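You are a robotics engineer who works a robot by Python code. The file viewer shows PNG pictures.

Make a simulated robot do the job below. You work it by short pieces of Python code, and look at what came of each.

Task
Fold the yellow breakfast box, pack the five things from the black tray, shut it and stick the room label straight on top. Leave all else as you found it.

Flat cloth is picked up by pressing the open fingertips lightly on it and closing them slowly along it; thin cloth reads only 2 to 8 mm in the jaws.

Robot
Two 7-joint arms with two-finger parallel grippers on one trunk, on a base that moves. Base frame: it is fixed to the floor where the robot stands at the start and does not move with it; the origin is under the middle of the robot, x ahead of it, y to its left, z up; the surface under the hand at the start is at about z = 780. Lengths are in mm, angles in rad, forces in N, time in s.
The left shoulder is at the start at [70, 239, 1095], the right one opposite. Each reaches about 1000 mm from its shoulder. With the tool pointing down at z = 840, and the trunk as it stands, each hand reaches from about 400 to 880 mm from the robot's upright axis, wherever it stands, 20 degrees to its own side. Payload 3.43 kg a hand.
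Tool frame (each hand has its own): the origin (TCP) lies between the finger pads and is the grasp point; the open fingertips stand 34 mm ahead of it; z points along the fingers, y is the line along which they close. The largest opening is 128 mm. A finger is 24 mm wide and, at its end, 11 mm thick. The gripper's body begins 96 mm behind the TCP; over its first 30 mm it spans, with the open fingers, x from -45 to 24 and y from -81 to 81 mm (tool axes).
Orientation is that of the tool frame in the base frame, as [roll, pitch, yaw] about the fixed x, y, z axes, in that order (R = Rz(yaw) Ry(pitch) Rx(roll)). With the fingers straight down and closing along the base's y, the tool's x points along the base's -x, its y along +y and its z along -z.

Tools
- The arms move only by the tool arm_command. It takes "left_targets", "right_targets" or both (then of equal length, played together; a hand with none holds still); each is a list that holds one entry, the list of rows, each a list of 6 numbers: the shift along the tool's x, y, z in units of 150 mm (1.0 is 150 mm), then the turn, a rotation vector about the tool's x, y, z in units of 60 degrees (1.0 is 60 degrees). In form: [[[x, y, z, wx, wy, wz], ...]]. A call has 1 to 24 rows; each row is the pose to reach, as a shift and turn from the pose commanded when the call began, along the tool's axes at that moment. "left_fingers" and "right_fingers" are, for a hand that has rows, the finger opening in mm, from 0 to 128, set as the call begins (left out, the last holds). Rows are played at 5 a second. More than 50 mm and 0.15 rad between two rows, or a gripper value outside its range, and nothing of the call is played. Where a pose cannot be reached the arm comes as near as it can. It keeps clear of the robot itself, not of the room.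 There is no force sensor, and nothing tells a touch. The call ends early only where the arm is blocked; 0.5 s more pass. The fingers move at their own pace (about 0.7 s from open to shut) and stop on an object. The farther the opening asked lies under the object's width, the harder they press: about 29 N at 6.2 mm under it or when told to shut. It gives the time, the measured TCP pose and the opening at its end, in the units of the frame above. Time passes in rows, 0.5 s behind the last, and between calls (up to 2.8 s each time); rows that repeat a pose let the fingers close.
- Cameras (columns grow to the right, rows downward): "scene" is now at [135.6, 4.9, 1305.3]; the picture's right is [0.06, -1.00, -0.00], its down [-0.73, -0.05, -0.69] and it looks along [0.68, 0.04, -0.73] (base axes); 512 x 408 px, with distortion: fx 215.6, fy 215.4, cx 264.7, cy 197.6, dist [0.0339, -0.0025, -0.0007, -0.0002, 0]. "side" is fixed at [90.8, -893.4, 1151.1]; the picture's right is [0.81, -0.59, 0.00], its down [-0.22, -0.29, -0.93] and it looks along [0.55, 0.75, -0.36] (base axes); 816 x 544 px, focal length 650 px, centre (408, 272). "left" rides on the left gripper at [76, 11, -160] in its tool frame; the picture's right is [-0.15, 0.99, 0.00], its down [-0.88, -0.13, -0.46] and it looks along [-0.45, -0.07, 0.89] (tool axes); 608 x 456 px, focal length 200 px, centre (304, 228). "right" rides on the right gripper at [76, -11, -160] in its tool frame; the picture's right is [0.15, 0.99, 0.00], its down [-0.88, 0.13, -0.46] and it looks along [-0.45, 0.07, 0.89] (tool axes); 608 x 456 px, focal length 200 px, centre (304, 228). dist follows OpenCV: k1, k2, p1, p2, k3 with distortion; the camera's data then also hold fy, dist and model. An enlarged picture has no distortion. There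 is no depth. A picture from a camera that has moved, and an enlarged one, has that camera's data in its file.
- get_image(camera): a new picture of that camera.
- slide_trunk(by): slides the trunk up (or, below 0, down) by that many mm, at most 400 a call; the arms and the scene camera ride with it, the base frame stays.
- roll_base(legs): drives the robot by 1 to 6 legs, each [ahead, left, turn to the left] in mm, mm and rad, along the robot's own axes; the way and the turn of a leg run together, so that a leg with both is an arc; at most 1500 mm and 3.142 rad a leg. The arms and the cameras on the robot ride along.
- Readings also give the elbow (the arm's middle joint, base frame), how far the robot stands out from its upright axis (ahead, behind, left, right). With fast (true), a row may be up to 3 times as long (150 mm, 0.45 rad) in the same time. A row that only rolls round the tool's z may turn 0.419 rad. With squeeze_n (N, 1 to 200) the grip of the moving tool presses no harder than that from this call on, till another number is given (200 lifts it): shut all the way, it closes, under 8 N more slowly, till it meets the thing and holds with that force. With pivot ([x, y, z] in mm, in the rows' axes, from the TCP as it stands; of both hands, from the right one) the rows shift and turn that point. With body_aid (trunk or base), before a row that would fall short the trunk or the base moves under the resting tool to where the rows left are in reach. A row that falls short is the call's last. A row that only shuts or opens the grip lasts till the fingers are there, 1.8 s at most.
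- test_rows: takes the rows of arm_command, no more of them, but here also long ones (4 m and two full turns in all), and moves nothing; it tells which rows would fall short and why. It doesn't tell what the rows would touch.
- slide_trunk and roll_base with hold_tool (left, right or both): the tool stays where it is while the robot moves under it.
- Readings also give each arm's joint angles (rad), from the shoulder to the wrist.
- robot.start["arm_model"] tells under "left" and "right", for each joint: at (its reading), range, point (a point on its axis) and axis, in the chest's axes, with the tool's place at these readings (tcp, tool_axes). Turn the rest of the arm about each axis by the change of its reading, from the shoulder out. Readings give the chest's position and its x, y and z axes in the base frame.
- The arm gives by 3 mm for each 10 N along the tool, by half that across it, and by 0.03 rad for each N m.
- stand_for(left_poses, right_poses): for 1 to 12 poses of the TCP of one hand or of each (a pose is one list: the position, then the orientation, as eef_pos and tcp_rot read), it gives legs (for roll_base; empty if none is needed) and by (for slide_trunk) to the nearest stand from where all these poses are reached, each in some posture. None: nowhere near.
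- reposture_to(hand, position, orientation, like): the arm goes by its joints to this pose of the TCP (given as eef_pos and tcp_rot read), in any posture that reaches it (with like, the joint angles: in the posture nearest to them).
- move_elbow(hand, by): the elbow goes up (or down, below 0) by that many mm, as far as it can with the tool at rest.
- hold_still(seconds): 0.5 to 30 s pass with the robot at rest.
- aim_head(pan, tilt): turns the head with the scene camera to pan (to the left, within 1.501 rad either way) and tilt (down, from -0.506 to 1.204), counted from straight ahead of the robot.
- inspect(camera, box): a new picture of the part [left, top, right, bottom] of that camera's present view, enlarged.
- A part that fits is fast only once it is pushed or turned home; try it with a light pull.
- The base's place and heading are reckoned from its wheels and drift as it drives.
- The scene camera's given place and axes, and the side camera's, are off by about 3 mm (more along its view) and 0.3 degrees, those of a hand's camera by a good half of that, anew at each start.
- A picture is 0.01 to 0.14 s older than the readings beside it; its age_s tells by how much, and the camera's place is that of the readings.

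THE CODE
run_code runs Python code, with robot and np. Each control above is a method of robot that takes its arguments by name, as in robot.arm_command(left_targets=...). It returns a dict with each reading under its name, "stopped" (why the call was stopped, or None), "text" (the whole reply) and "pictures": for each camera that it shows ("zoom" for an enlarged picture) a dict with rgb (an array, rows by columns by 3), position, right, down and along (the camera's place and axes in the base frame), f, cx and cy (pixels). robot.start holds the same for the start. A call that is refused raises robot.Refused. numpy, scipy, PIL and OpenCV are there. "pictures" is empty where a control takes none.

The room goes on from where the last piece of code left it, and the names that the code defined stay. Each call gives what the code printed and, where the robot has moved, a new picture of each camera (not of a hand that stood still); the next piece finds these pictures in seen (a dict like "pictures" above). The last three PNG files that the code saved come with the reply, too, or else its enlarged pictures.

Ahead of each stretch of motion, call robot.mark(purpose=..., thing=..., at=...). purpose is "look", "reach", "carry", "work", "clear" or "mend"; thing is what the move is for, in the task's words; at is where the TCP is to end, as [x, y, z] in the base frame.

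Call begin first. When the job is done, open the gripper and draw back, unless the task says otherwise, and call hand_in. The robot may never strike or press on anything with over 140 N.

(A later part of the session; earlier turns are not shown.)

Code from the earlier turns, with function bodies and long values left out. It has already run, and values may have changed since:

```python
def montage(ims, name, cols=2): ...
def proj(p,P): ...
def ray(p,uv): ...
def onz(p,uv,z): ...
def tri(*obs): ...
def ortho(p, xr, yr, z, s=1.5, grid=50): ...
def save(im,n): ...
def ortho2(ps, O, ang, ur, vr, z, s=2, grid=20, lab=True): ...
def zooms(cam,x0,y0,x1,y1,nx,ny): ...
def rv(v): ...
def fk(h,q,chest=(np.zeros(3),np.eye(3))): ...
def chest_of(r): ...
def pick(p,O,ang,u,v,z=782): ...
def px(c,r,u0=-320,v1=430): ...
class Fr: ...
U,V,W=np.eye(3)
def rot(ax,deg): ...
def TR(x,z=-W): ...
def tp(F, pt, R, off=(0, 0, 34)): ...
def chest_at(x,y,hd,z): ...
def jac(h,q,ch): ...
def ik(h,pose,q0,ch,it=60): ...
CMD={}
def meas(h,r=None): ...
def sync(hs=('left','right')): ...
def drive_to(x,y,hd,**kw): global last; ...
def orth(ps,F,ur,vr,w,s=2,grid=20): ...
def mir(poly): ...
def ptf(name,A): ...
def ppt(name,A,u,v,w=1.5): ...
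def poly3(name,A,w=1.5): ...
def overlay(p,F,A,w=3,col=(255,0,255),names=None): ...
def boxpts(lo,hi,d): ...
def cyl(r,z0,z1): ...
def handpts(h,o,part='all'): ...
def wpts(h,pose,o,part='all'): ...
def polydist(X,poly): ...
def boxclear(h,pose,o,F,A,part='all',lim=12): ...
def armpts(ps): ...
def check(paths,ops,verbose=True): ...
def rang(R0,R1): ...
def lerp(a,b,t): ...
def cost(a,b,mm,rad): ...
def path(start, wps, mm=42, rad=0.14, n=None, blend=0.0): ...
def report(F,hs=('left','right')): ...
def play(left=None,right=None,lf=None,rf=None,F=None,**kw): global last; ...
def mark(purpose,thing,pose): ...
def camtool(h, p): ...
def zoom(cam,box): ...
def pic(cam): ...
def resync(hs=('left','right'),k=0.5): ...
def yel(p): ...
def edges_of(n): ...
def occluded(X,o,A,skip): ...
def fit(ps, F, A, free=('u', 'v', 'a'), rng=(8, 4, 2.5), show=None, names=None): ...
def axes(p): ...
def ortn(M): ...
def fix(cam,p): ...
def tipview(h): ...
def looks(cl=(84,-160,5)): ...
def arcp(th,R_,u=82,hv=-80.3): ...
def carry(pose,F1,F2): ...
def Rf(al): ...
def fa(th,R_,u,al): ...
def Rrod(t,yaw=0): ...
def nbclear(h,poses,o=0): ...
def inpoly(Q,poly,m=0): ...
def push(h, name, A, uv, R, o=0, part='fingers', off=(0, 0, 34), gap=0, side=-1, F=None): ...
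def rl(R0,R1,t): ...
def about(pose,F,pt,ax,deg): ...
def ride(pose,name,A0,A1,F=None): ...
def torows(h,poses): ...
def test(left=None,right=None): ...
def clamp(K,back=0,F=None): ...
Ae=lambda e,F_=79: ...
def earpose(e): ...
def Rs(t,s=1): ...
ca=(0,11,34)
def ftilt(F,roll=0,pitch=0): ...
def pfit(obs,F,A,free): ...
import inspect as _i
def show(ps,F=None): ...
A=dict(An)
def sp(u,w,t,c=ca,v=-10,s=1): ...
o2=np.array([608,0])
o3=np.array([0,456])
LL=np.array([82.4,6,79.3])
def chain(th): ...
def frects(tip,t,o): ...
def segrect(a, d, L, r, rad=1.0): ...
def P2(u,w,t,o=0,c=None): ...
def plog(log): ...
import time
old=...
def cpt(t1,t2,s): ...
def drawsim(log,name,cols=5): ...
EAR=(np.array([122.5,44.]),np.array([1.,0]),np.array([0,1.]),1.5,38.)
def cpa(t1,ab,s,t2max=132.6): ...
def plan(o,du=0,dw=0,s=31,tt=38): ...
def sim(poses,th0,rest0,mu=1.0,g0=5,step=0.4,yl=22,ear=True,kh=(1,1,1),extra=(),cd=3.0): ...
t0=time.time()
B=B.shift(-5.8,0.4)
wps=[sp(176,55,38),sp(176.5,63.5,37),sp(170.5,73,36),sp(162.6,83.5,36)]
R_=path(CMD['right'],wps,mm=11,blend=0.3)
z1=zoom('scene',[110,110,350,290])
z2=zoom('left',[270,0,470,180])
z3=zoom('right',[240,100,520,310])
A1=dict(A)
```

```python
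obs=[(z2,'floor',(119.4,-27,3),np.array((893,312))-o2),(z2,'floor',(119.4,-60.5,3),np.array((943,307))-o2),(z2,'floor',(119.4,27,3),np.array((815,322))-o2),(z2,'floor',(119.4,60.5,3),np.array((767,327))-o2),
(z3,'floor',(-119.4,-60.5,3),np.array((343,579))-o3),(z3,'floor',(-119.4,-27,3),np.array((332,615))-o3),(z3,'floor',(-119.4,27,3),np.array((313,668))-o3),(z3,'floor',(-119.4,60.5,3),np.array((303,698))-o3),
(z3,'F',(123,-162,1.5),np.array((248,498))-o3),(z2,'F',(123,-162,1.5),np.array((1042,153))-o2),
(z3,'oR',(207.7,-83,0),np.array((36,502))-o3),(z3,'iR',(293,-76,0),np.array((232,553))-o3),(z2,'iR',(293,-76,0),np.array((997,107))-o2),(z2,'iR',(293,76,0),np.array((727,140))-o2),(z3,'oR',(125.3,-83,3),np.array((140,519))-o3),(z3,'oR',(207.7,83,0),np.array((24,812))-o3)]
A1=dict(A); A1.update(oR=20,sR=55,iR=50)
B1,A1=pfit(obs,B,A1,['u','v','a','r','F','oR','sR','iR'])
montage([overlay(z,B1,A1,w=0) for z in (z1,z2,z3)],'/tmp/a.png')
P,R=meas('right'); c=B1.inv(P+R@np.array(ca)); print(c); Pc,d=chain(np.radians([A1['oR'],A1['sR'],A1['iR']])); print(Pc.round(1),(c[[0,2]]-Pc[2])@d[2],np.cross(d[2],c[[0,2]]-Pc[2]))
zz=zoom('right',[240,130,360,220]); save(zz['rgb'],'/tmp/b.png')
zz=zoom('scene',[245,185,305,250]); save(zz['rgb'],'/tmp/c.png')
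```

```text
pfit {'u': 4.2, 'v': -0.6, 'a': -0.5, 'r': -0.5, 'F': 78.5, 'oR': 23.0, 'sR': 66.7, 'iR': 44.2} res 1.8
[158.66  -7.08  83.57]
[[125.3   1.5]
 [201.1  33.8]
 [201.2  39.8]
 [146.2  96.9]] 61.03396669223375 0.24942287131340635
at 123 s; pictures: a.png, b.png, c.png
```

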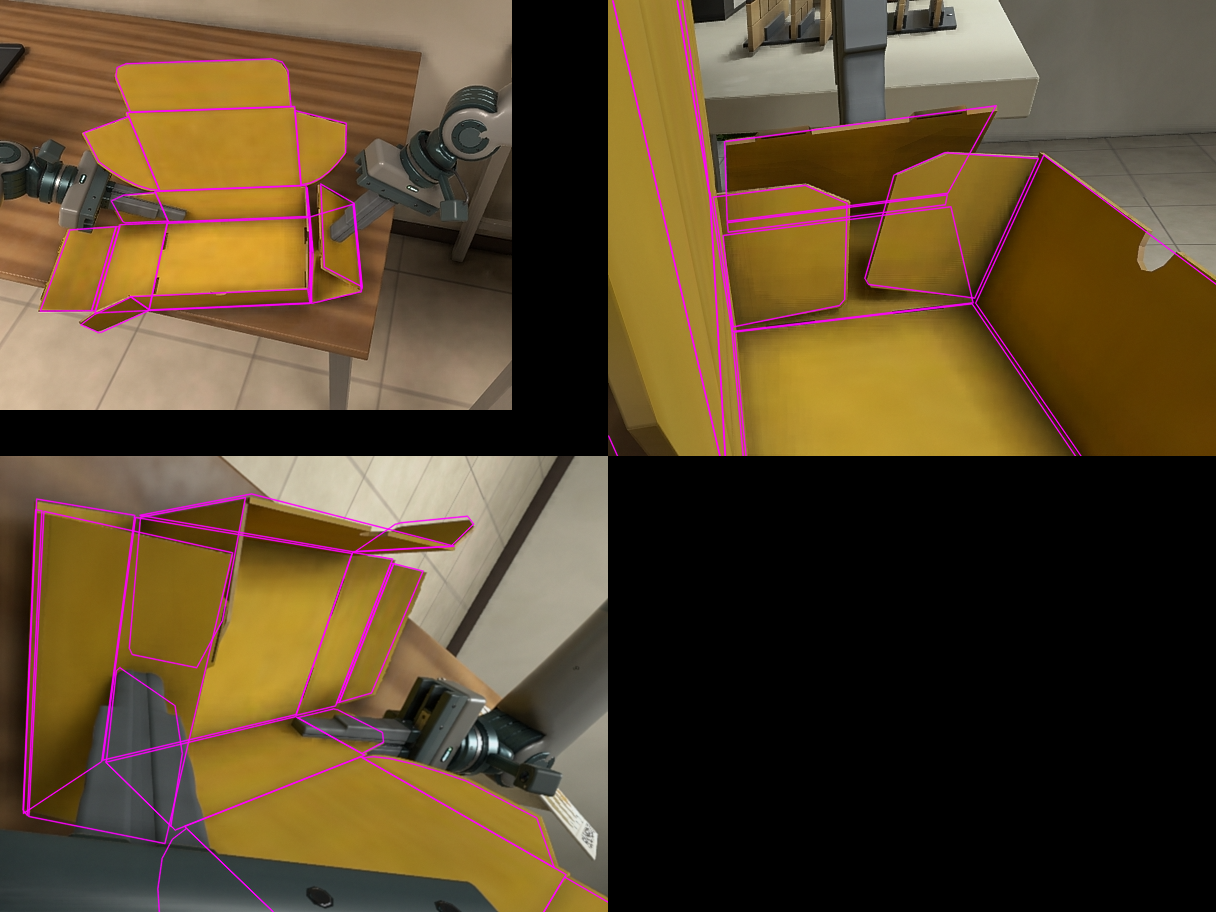

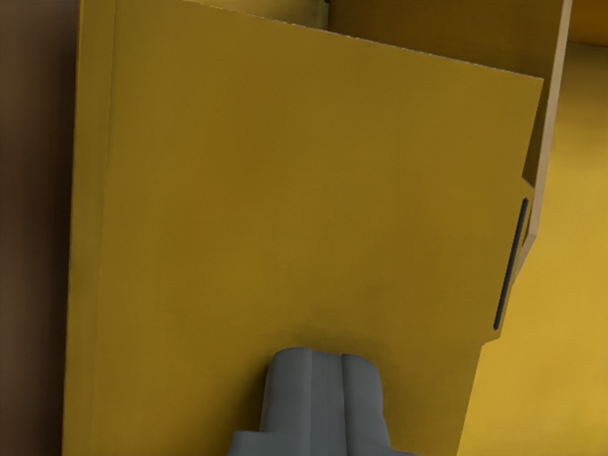

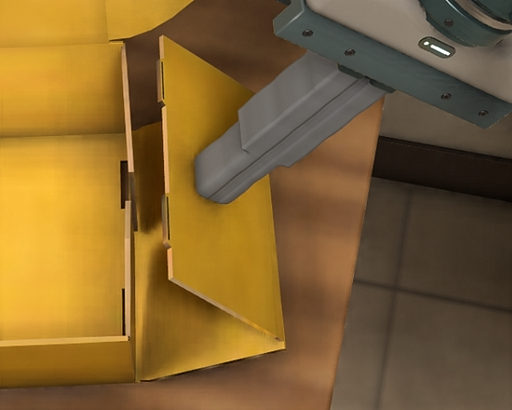

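```python
B=B.shift(4.2,-0.6,-0.4); A.update(F=78.5,oR=23,sR=62,iR=49)
src=_i.getsource(sim).replace("extra=(),cd=3.0)","extra=(),cd=3.0,tab=0)").replace("if P[l+1,1]<5: C.append([P[l+1,1]-1.5,","if P[l+1,1]<5+tab: C.append([P[l+1,1]-1.5-tab,")
exec(src)
def planX(o=45,du=0,dw=0):
    f=lambda u,w,t,o_=0,c=None: P2(u+du,w+dw,t,o_,c)
    pl=[P2(160.5,85,36),f(190,78,36),f(220,50,38),f(226,18,41),f(212,-8,41.5),f(196,-12,41.5),f(192,8,41),f(182,28,39),f(168,42,38),f(150,54,38)]
    pl.append((pl[-1][0],38,o))
    pl+=[f(127,80,38,o),f(122,93,38,o),f(106,98,38,o),f(134,62,38,o,'cB'),f(128.5,57,33,o,'cB'),f(128,48,23,o,'cB'),f(128,40,12,o,'cB'),f(128,33,0,o,'cB'),f(128,30,0,27,'cB'),f(128,30,0,12,'cB')]
    return pl
for mu,kh,rs0 in ((0.2,(1,1,1),[1,28,24]),(0.5,(1,.6,.6),[8,35,31]),(1.0,(1,1,1),[1,28,24]),(1.2,(1,.6,.6),[8,35,31])):
    pl=planX(); lg,th,rs=sim(pl,[23,60,51],rs0,mu,kh=kh,tab=-20); print(mu,rs.round()); plog(lg)
    if mu==0.2: drawsim(lg,'/tmp/a.png')
    if mu==1.2: drawsim(lg,'/tmp/b.png')
```

```text
0.2 [40. 37. 42.]
   [10. 52. 47.] abs 110.0 [(2, 0, 60, 0.7, 0.2), 0.8]
   [ 9. 36. 31.] abs 76.0 [(2, 0, 33, 0.4, 0.2), 0.7]
   [ 0. 30. 26.] abs 56.0 [(2, 1, 59, 0.1, 0.2), 0.4]
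   [-1. 28. 24.] abs 52.0 [(2, 1, 32, 0.1, 0.2), 0.1]
   [ 7. 31. 26.] abs 63.0 [(2, 1, 11, 0.4, 0.2), 0.4]
   [16. 32. 27.] abs 76.0 [(1, 0, 6, 0.1, -0.2), (2, 0, 0, 0.0, -0.2), (2, 1, 15, 0.3, -0.2), 0.4]
   [33. 28. 24.] abs 84.0 [(0, 0, 82, 0.3, -0.2), (1, 0, 0, 0.3, -0.2), 0.4]
   [47. 28. 24.] abs 99.0 [(0, 0, 82, 0.4, -0.2), (1, 0, 0, 0.4, -0.2), 0.4]
   [66. 29. 25.] abs 119.0 [(0, 0, 59, 1.3, -0.2), 1.3]
   [85. 29. 25.] abs 139.0 [(0, 0, 67, 1.3, -0.2), 1.3]
   [89. 29. 25.] abs 143.0 [(0, 0, 79, 1.2, -0.2), (0, 4, 5, 1.5, -0.0), 1.5]
   [88. 33. 25.] abs 146.0 [(0, 4, 5, 0.2, 0.0), (1, 0, 6, 0.6, -0.2), (2, 0, 0, 0.6, -0.2), 5.6]
   [90. 43. 32.] abs 165.0 [(0, 4, 5, 1.6, -0.0), (2, 0, 8, 1.8, -0.2), 3.5]
   [83. 51. 45.] abs 178.0 [(0, 2, 61, 1.0, 0.2), (2, 0, 34, 1.0, 0.2), 1.9]
   [88. 56. 48.] abs 192.0 [(0, 2, 56, 0.7, 0.2), (2, 0, 34, 1.2, -0.2), 1.2]
   [88. 65. 58.] abs 211.0 [(0, 2, 47, 1.3, 0.2), (0, 4, 5, 0.1, 0.0), (2, 0, 42, 1.4, -0.2), 1.4]
   [88. 72. 65.] abs 224.0 [(0, 2, 39, 1.8, 0.2), (2, 0, 53, 1.3, -0.2), 1.8]
   [89. 74. 72.] abs 235.0 [(0, 3, 82, 0.5, 0.2), (0, 4, 5, 1.2, -0.0), (1, 3, 0, 0.5, 0.2), (2, 0, 65, 1.1, -0.2), 1.8]
   [89. 81. 81.] abs 251.0 [(0, 3, 82, 0.8, 0.2), (0, 4, 5, 1.1, -0.0), (1, 3, 0, 0.8, 0.2), (2, 0, 58, 1.4, 0.2), 1.4]
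   [90. 85. 92.] abs 267.0 [(0, 4, 5, 1.6, -0.0), (2, 0, 54, 1.8, 0.2), (2, 4, 3, 2.0, -0.3), 2.0]
0.5 [40. 36. 43.]
   [ 8. 53. 48.] abs 109.0 [(2, 0, 63, 0.3, 0.4), 0.3]
   [ 5. 39. 35.] abs 79.0 [(2, 0, 38, 0.1, 0.5), 0.3]
   [ 4. 29. 30.] abs 62.0 [0.1]
   [ 4. 29. 29.] abs 62.0 [0.0]
   [ 6. 31. 31.] abs 68.0 [(2, 1, 12, 0.2, 0.5), 0.2]
   [16. 31. 30.] abs 77.0 [(1, 0, 6, 0.1, -0.5), (2, 0, 0, 0.1, -0.5), 0.2]
   [33. 30. 30.] abs 93.0 [(0, 0, 82, 0.3, -0.5), (1, 0, 0, 0.3, -0.5), 0.4]
   [47. 30. 31.] abs 108.0 [(0, 0, 82, 0.4, -0.5), (1, 0, 0, 0.4, -0.5), 0.4]
   [66. 31. 31.] abs 129.0 [(0, 0, 59, 1.3, -0.5), 1.3]
   [85. 32. 32.] abs 149.0 [(0, 0, 67, 1.3, -0.5), 1.3]
   [89. 32. 32.] abs 153.0 [(0, 0, 79, 1.2, -0.5), (0, 4, 5, 1.5, 0.0), 1.5]
   [88. 37. 32.] abs 157.0 [(1, 0, 6, 0.5, -0.5), (2, 0, 0, 0.5, -0.5), 5.8]
   [87. 50. 42.] abs 179.0 [(2, 0, 11, 1.4, -0.5), 2.1]
   [83. 48. 48.] abs 178.0 [(0, 2, 61, 1.3, 0.5), (2, 0, 34, 0.5, 0.5), 1.3]
   [88. 54. 51.] abs 192.0 [(0, 2, 56, 0.8, 0.5), (2, 0, 34, 0.6, -0.5), 1.2]
   [88. 64. 60.] abs 212.0 [(0, 2, 47, 1.2, 0.5), (0, 4, 5, 0.1, -0.0), (2, 0, 42, 0.7, -0.5), 1.2]
   [88. 70. 67.] abs 224.0 [(0, 2, 39, 1.6, 0.5), (2, 0, 53, 0.7, -0.5), 1.6]
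   [89. 74. 72.] abs 235.0 [(0, 3, 82, 0.5, 0.5), (0, 4, 5, 1.2, 0.0), (1, 3, 0, 0.5, 0.5), (2, 0, 65, 0.7, -0.5), 1.7]
   [89. 80. 83.] abs 251.0 [(0, 3, 82, 0.7, 0.5), (0, 4, 5, 1.2, 0.0), (1, 3, 0, 0.7, 0.5), (2, 0, 58, 0.9, 0.5), 1.2]
   [90. 82. 95.] abs 267.0 [(0, 4, 5, 1.7, 0.0), (2, 0, 54, 1.2, 0.5), (2, 4, 4, 1.8, -0.3), 1.9]
1.0 [ 9. 31. 30.]
   [ 9. 53. 48.] abs 109.0 [(2, 0, 61, 0.7, 0.2), 0.8]
   [-11.  49.  45.] abs 82.0 [(2, 0, 62, 0.6, 1.0), 0.7]
   [-14.  43.  38.] abs 67.0 [(2, 0, 38, 0.7, 1.0), 0.7]
   [-14.  49.  45.] abs 80.0 [(2, 0, 8, 4.8, 1.0), 4.8]
   [-16.  80.  53.] abs 117.0 [(0, 2, 82, 2.3, -1.0), (1, 0, 6, 15.5, -0.4), (1, 2, 2, 23.2, 0.6), (2, 0, 8, 25.0, 0.3), (2, 2, 0, 13.0, 0.8), 25.0]
   [-5. 56. 40.] abs 92.0 [(0, 2, 82, 16.6, -1.0), (1, 2, 1, 25.0, 0.5), (2, 0, 31, 2.5, -0.9), (2, 2, 2, 25.0, 0.5), 25.0]
   [ 7. 51. 43.] abs 101.0 [(2, 0, 34, 25.0, -0.5), (2, 1, 47, 2.3, -1.0), (2, 2, 8, 8.0, 0.7), 25.0]
   [20. 53. 41.] abs 114.0 [(2, 0, 31, 25.0, -0.5), (2, 1, 46, 0.4, -0.7), (2, 2, 22, 25.0, -0.2), 25.0]
   [31. 54. 41.] abs 126.0 [(2, 0, 32, 25.0, -0.5), (2, 1, 48, 0.4, -1.0), (2, 2, 19, 25.0, -0.2), 25.0]
   [22. 60. 47.] abs 128.0 [(0, 2, 65, 0.1, 1.0), (2, 0, 66, 25.0, -0.5), (2, 1, 79, 0.3, -1.0), (2, 2, 12, 25.0, -0.2), 25.0]
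   [23. 57. 45.] abs 124.0 [(2, 0, 79, 25.0, -0.5), (2, 1, 79, 0.2, -1.0), (2, 2, 22, 25.0, -0.2), 25.0]
   [20. 49. 37.] abs 106.0 [(2, 2, 48, 25.0, -0.2), (2, 3, 56, 0.2, -1.0), 25.0]
   [26. 52. 40.] abs 118.0 [(2, 2, 48, 25.0, -0.2), (2, 3, 57, 0.3, -1.0), 25.0]
   [31. 57. 44.] abs 132.0 [(2, 2, 50, 25.0, -0.2), (2, 3, 57, 0.4, -0.9), 25.0]
   [34. 60. 47.] abs 141.0 [(2, 2, 52, 25.0, -0.2), (2, 3, 56, 0.5, -0.8), 25.0]
   [35. 64. 50.] abs 149.0 [(2, 2, 50, 25.0, -0.2), (2, 3, 56, 0.6, -0.7), 25.0]
   [38. 68. 53.] abs 159.0 [(2, 2, 49, 25.0, -0.2), (2, 3, 56, 3.4, -0.4), (2, 4, 70, 2.2, -0.2), 25.0]
   [11. 46. 33.] abs 90.0 [25.0]
   [ 5. 30. 29.] abs 65.0 [0.0]
   [ 5. 30. 29.] abs 65.0 [0.0]
1.2 [42. 33. 46.]
   [ 9. 53. 48.] abs 110.0 [(2, 0, 61, 0.3, 0.3), 0.3]
   [ 0. 43. 39.] abs 81.0 [(2, 0, 46, 0.1, 1.2), 0.3]
   [ 4. 29. 30.] abs 62.0 [0.2]
   [ 4. 29. 29.] abs 62.0 [0.0]
   [ 2. 41. 34.] abs 77.0 [(1, 0, 6, 3.1, 1.1), (2, 0, 0, 3.1, 1.0), 3.1]
   [16. 31. 30.] abs 78.0 [(1, 0, 6, 0.1, -1.2), (2, 0, 0, 0.1, -1.2), 8.7]
   [33. 30. 30.] abs 93.0 [(0, 0, 82, 0.2, -1.2), (1, 0, 0, 0.2, -1.2), 0.7]
   [47. 30. 31.] abs 108.0 [(0, 0, 82, 0.4, 0.4), (1, 0, 0, 0.4, 0.4), 0.5]
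   [66. 31. 31.] abs 129.0 [(0, 0, 59, 1.3, -1.2), 1.3]
   [85. 32. 32.] abs 149.0 [(0, 0, 67, 1.3, -1.2), 1.3]
   [89. 32. 32.] abs 153.0 [(0, 0, 79, 1.2, -1.2), (0, 4, 5, 1.5, 0.0), 1.5]
   [88. 37. 32.] abs 157.0 [(0, 4, 5, 0.1, -0.0), (1, 0, 6, 0.8, -0.7), 5.9]
   [89. 43. 37.] abs 169.0 [(0, 4, 5, 0.5, 0.0), (2, 0, 9, 0.7, -1.2), 3.0]
   [86. 52. 46.] abs 184.0 [(2, 0, 25, 0.6, -1.2), 27.5]
   [88. 55. 50.] abs 192.0 [(0, 2, 56, 0.2, 1.2), (2, 0, 34, 0.6, -1.2), 0.6]
   [88. 65. 59.] abs 212.0 [(0, 2, 47, 0.4, 1.2), (0, 4, 5, 0.2, -0.0), (2, 0, 42, 0.7, -1.2), 0.7]
   [88. 71. 65.] abs 224.0 [(0, 2, 39, 0.8, 1.2), (2, 0, 53, 0.7, -1.2), 0.8]
   [89. 76. 70.] abs 235.0 [(0, 3, 82, 0.3, 1.2), (0, 4, 5, 1.2, 0.0), (1, 3, 0, 0.3, 1.2), (2, 0, 65, 0.6, -1.2), 1.2]
   [89. 76. 86.] abs 251.0 [(0, 3, 82, 0.9, 1.2), (0, 4, 5, 1.1, 0.0), (1, 3, 0, 0.9, 1.2), (2, 0, 58, 0.9, 1.2), 1.1]
   [ 90.  77. 101.] abs 267.0 [(0, 4, 5, 1.7, 0.0), (2, 0, 54, 1.2, 1.2), (2, 4, 4, 1.9, -0.3), 2.1]
at 123 s; pictures: a.png, b.png
```

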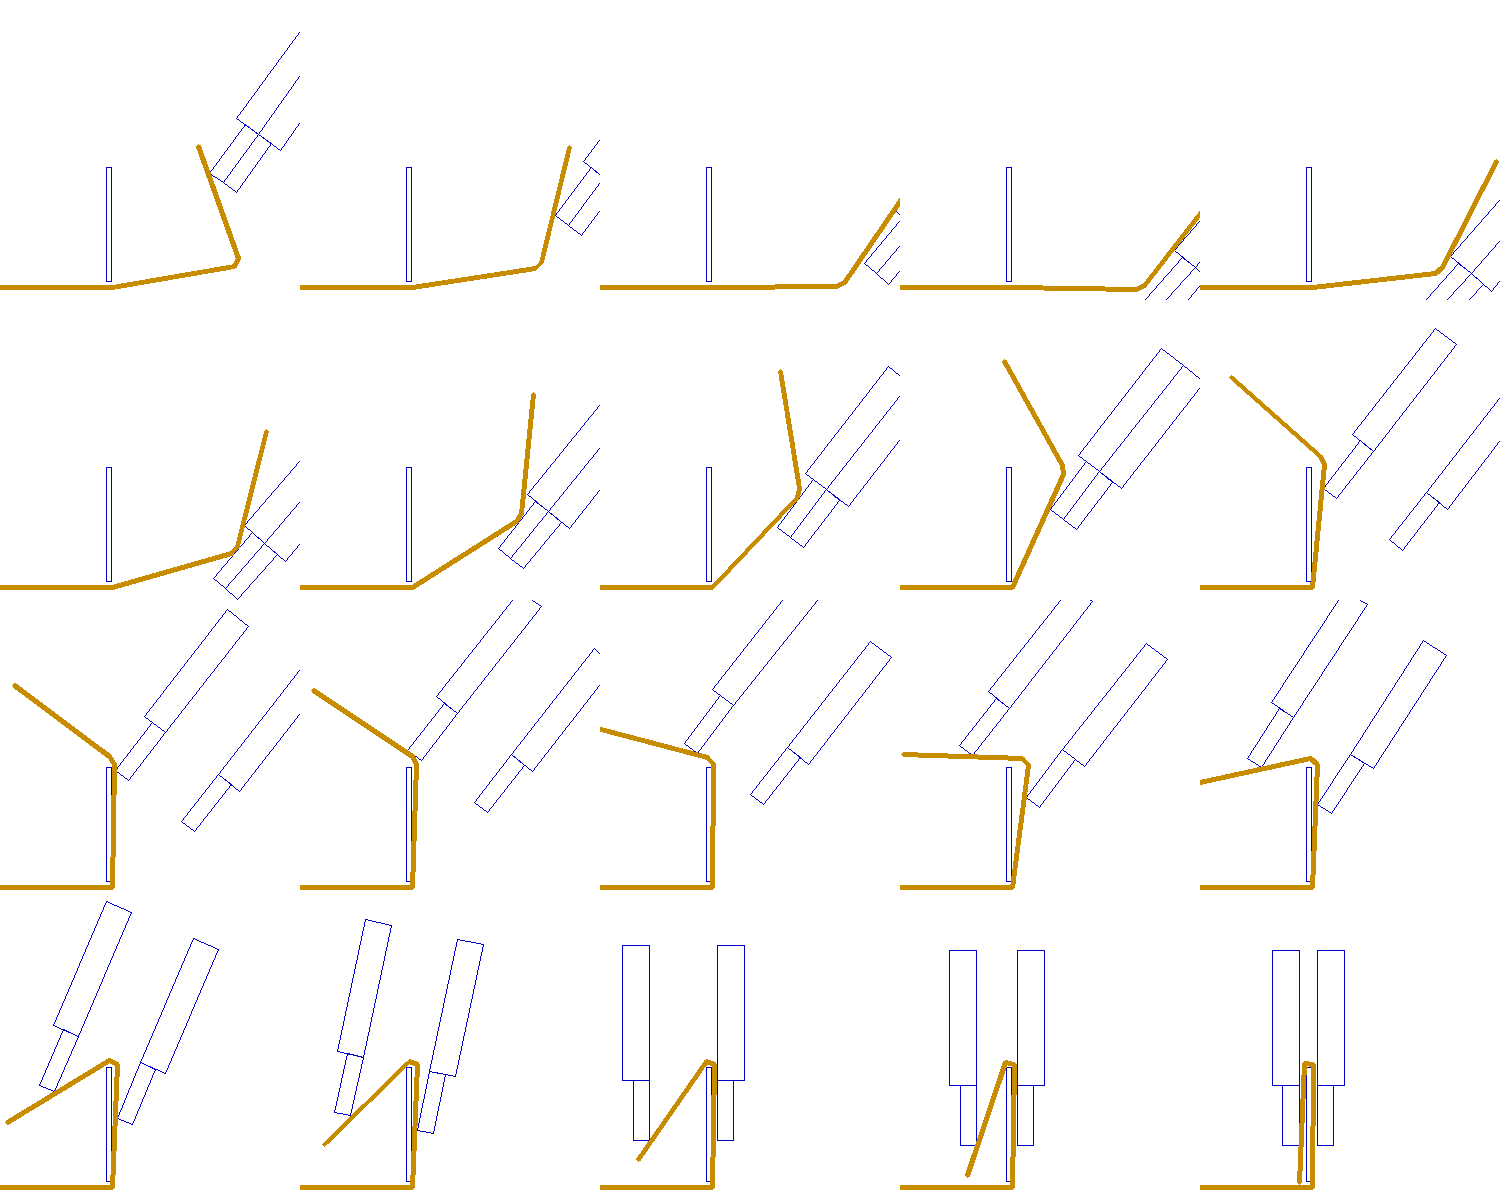

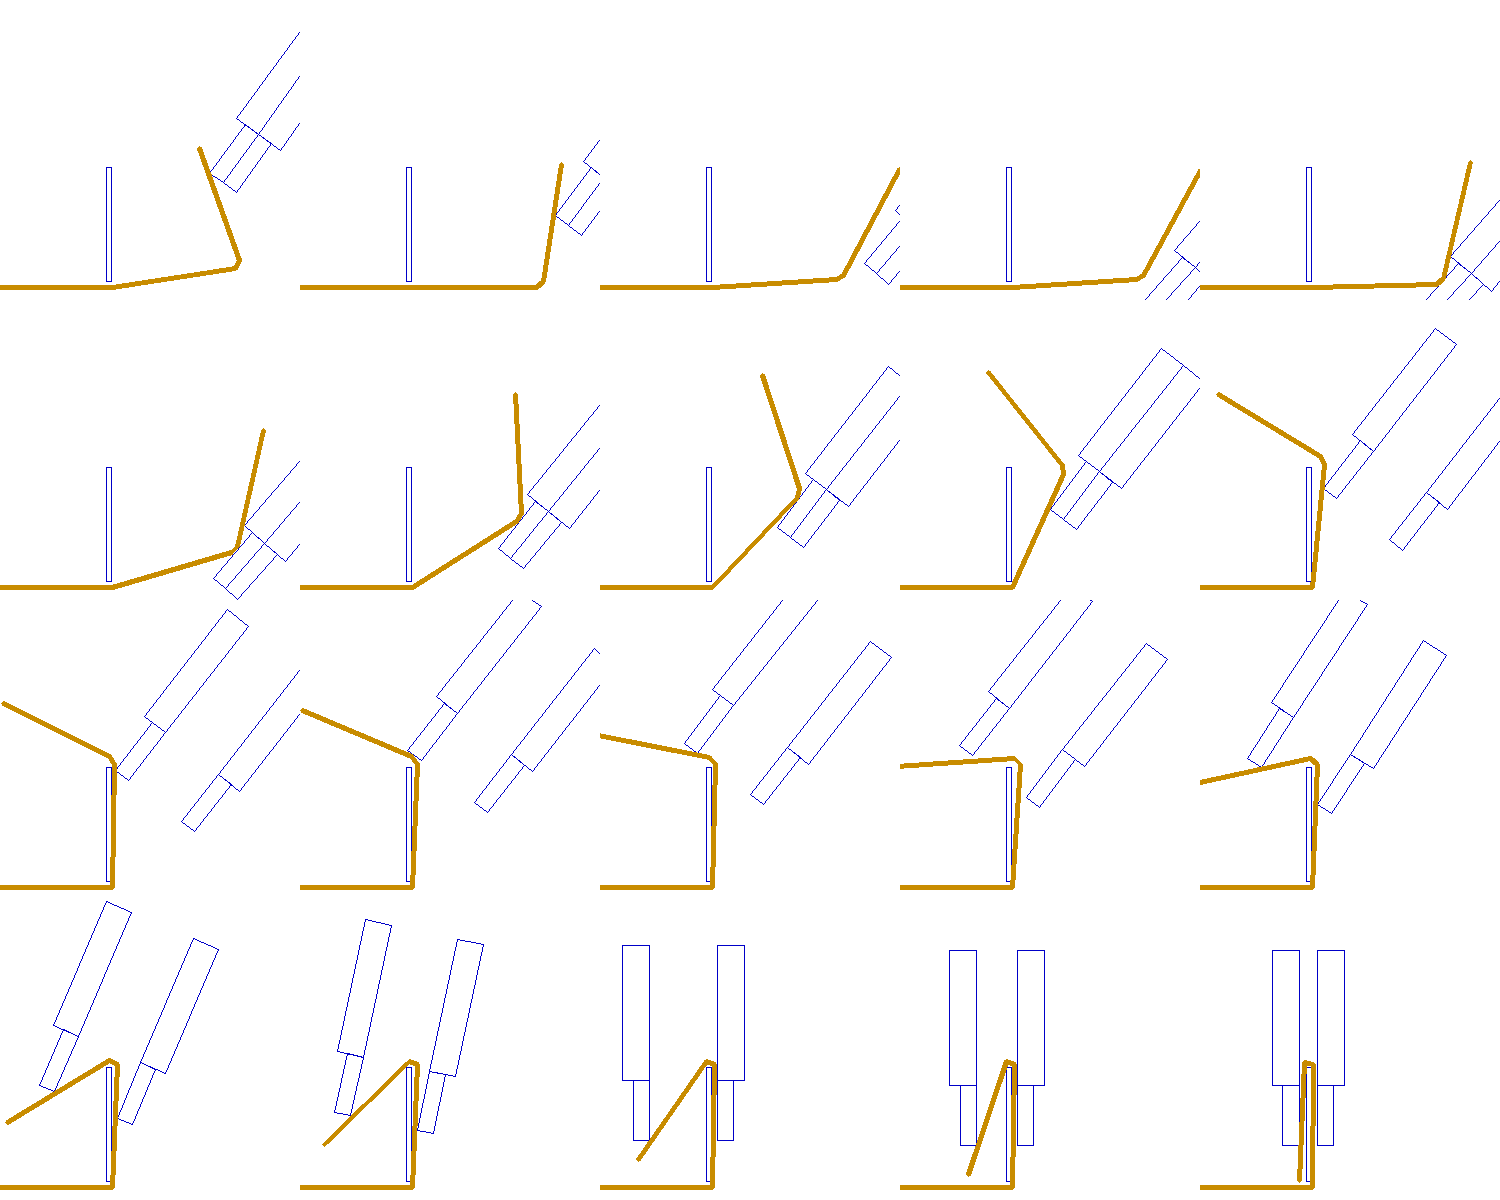

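```python
offR=np.array([1.7,0,-0.3])
def rollF(F,deg,pt=(-125,0,0)):
    O,R=about((F.p(0,0,0),F.R),F,pt,V,deg); G=Fr(O,F.ang,O[2]); G.O=O; G.R=R; return G
L0=CMD['left']; Bt=rollF(B,-5)
wps=[sp(205,92,36),sp(250,78,36),sp(256,60,36),sp(231,31,36)]
R_=path(CMD['right'],wps,mm=26,blend=0.4)
L_=[L0]*2+path(L0,[about(L0,B,(-125,0,0),V,-5)],n=len(R_)-3)
print(len(R_),nbclear('right',R_,0)); show(R_)
if test(L_+[L_[-1]],R_):
    mark('mend','right side wall of the box',R_[-1])
    play(L_,R_,F=B)
z1=zoom('scene',[110,110,350,290]); z2=zoom('left',[270,0,470,180]); z3=zoom('right',[240,100,520,310])
A1=dict(A); A1.update(oR=3,sR=30,iR=28)
montage([z['rgb'] for z in (z1,z2,z3)],'/tmp/b.png'); montage([overlay(z,Bt,A1,w=0) for z in (z1,z2,z3)],'/tmp/a.png')
```

```text
6 85.9
[210.3  -8.9 109.8] [-0.59 -0.   -0.81] [-0.81 -0.    0.59]
[235.1  -9.9 111.4] [-0.59 -0.   -0.81] [-0.81 -0.    0.59]
[259.3 -10.  104.9] [-0.59 -0.   -0.81] [-0.81  0.    0.59]
[278.6 -10.   92.3] [-0.59 -0.   -0.81] [-0.81  0.    0.59]
[274.7 -10.   71.5] [-0.59 -0.   -0.81] [-0.81  0.    0.59]
[258.2 -10.   52.3] [-0.59 -0.   -0.81] [-0.81  0.    0.59]
every row is in reach
t 125.4 ["left joints allow a turn about the tool's z of: [4.538, -1.745]", "right joints allow a turn about the tool's z of: [6.109, -0.698]"]
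left tip [-85.6  83.4  30. ] meas-cmd [ 1.3 -1.6  2.4] rot [-0.5  1.6  0.1] open 2.6 q [0.654, 0.813, -0.846, 1.185, 2.258, -1.262, 1.485] elbow [-391. -235.  232.]
right tip [239.5  -9.9  25.3] meas-cmd [1.5 0.1 0.4] rot [-0.2  0.3 -0.2] open 0.1 q [1.466, 0.731, -2.059, 1.862, -1.356, 0.52, -2.318] elbow [ 652. -155.  412.]
at 125 s; pictures: scene, right, left, side, b.png, a.png
```

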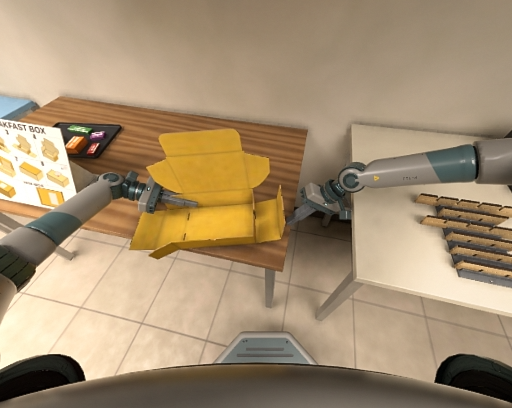

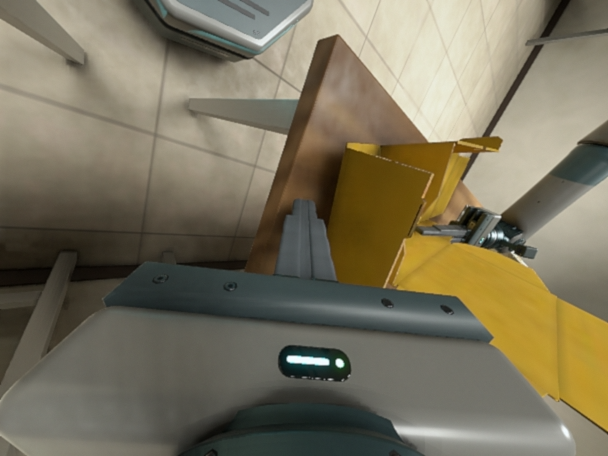

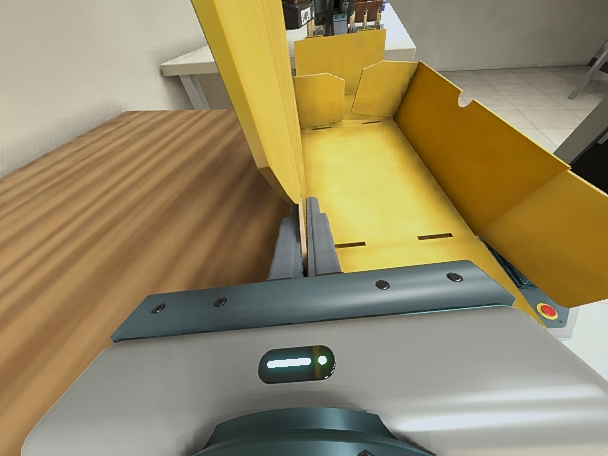

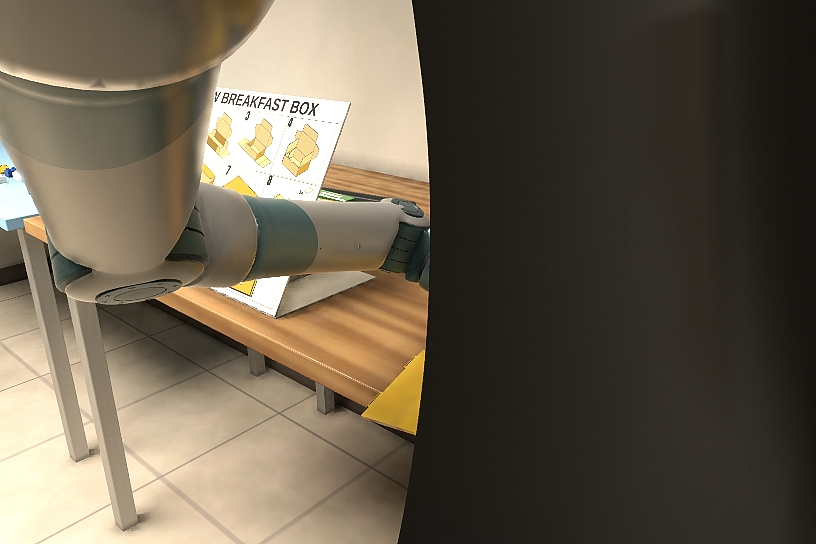

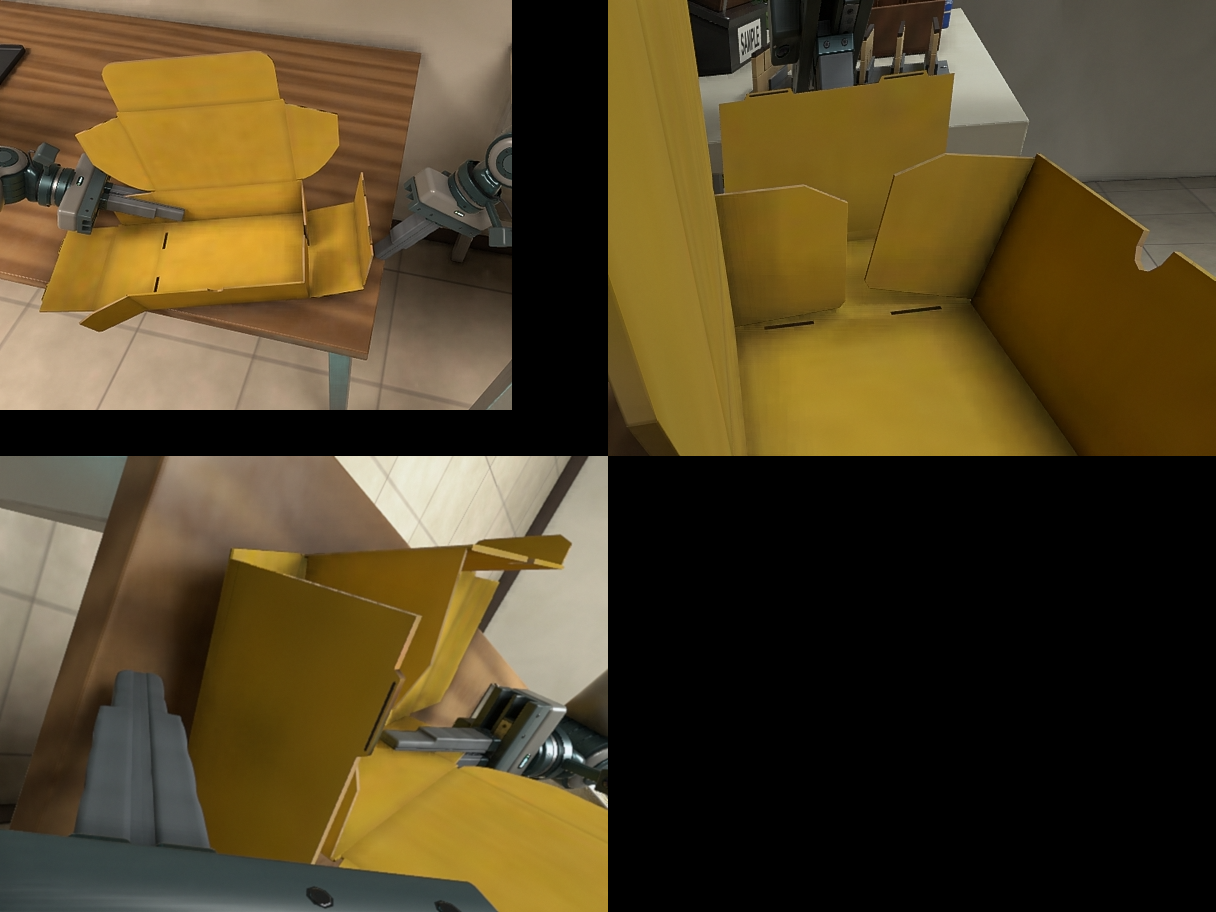

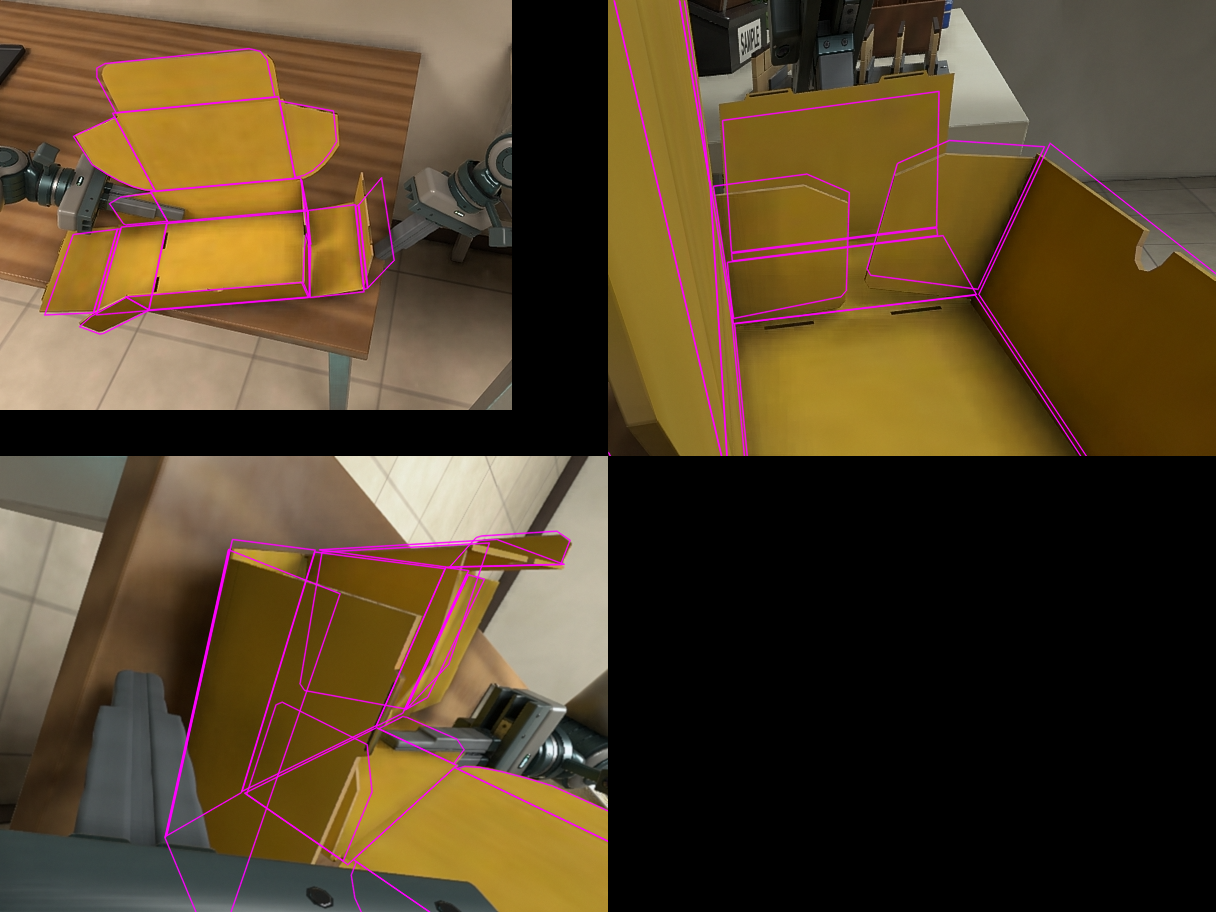

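```python
obs=[(z2,'floor',(119.4,-27,3),np.array((891,313))-o2),(z2,'floor',(119.4,-60.5,3),np.array((941,308))-o2),(z2,'floor',(119.4,27,3),np.array((813,323))-o2),(z2,'floor',(119.4,60.5,3),np.array((765,328))-o2),
(z1,'floor',(-119.4,60.5,3),np.array((167,233))),(z1,'floor',(-119.4,27,3),np.array((164.5,249))),(z1,'floor',(-119.4,-27,3),np.array((158.5,277))),(z1,'floor',(-119.4,-60.5,3),np.array((156.5,292))),
(z3,'F',(123,-162,1.5),np.array((470,545))-o3),(z2,'F',(123,-162,1.5),np.array((1040,155))-o2),
(z3,'oR',(207.7,-83,0),np.array((231,548))-o3),(z3,'iR',(293,-76,1.5),np.array((418,616))-o3),(z2,'iR',(293,-76,1.5),np.array((954,73))-o2),(z2,'iR',(293,76,1.5),np.array((720,104))-o2),(z3,'oR',(125.3,-83,3),np.array((305,554))-o3),(z1,'oR',(207.7,-83,1.5),np.array((364,289)))]
A1=dict(A); A1.update(oR=8,sR=45,iR=40)
B1,A1=pfit(obs,B,A1,['u','v','a','z','r','p','F','oR','sR','iR'])
for v in (-83,-10,83): print(B.inv(B1.p(ppt('oR',A1,207.7,v,0))).round(1),B.inv(B1.p(ppt('iR',A1,293,v,0))).round(1))
montage([overlay(z,B1,A1,w=0) for z in (z1,z2,z3)],'/tmp/a.png')
```

```text
pfit {'u': 1.2, 'v': 1.2, 'a': 0.4, 'z': 8.6, 'r': -3.1, 'p': 0.3, 'F': 78.1, 'oR': 11.4, 'sR': 53.3, 'iR': 16.4} res 6.0
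[206.9 -80.6  35.7] [218.3 -80.9 121.5]
[206.4  -7.6  36.1] [217.8  -7.9 121.8]
[205.8  85.4  36.5] [217.1  85.1 122.2]
at 125 s; pictures: a.png
```

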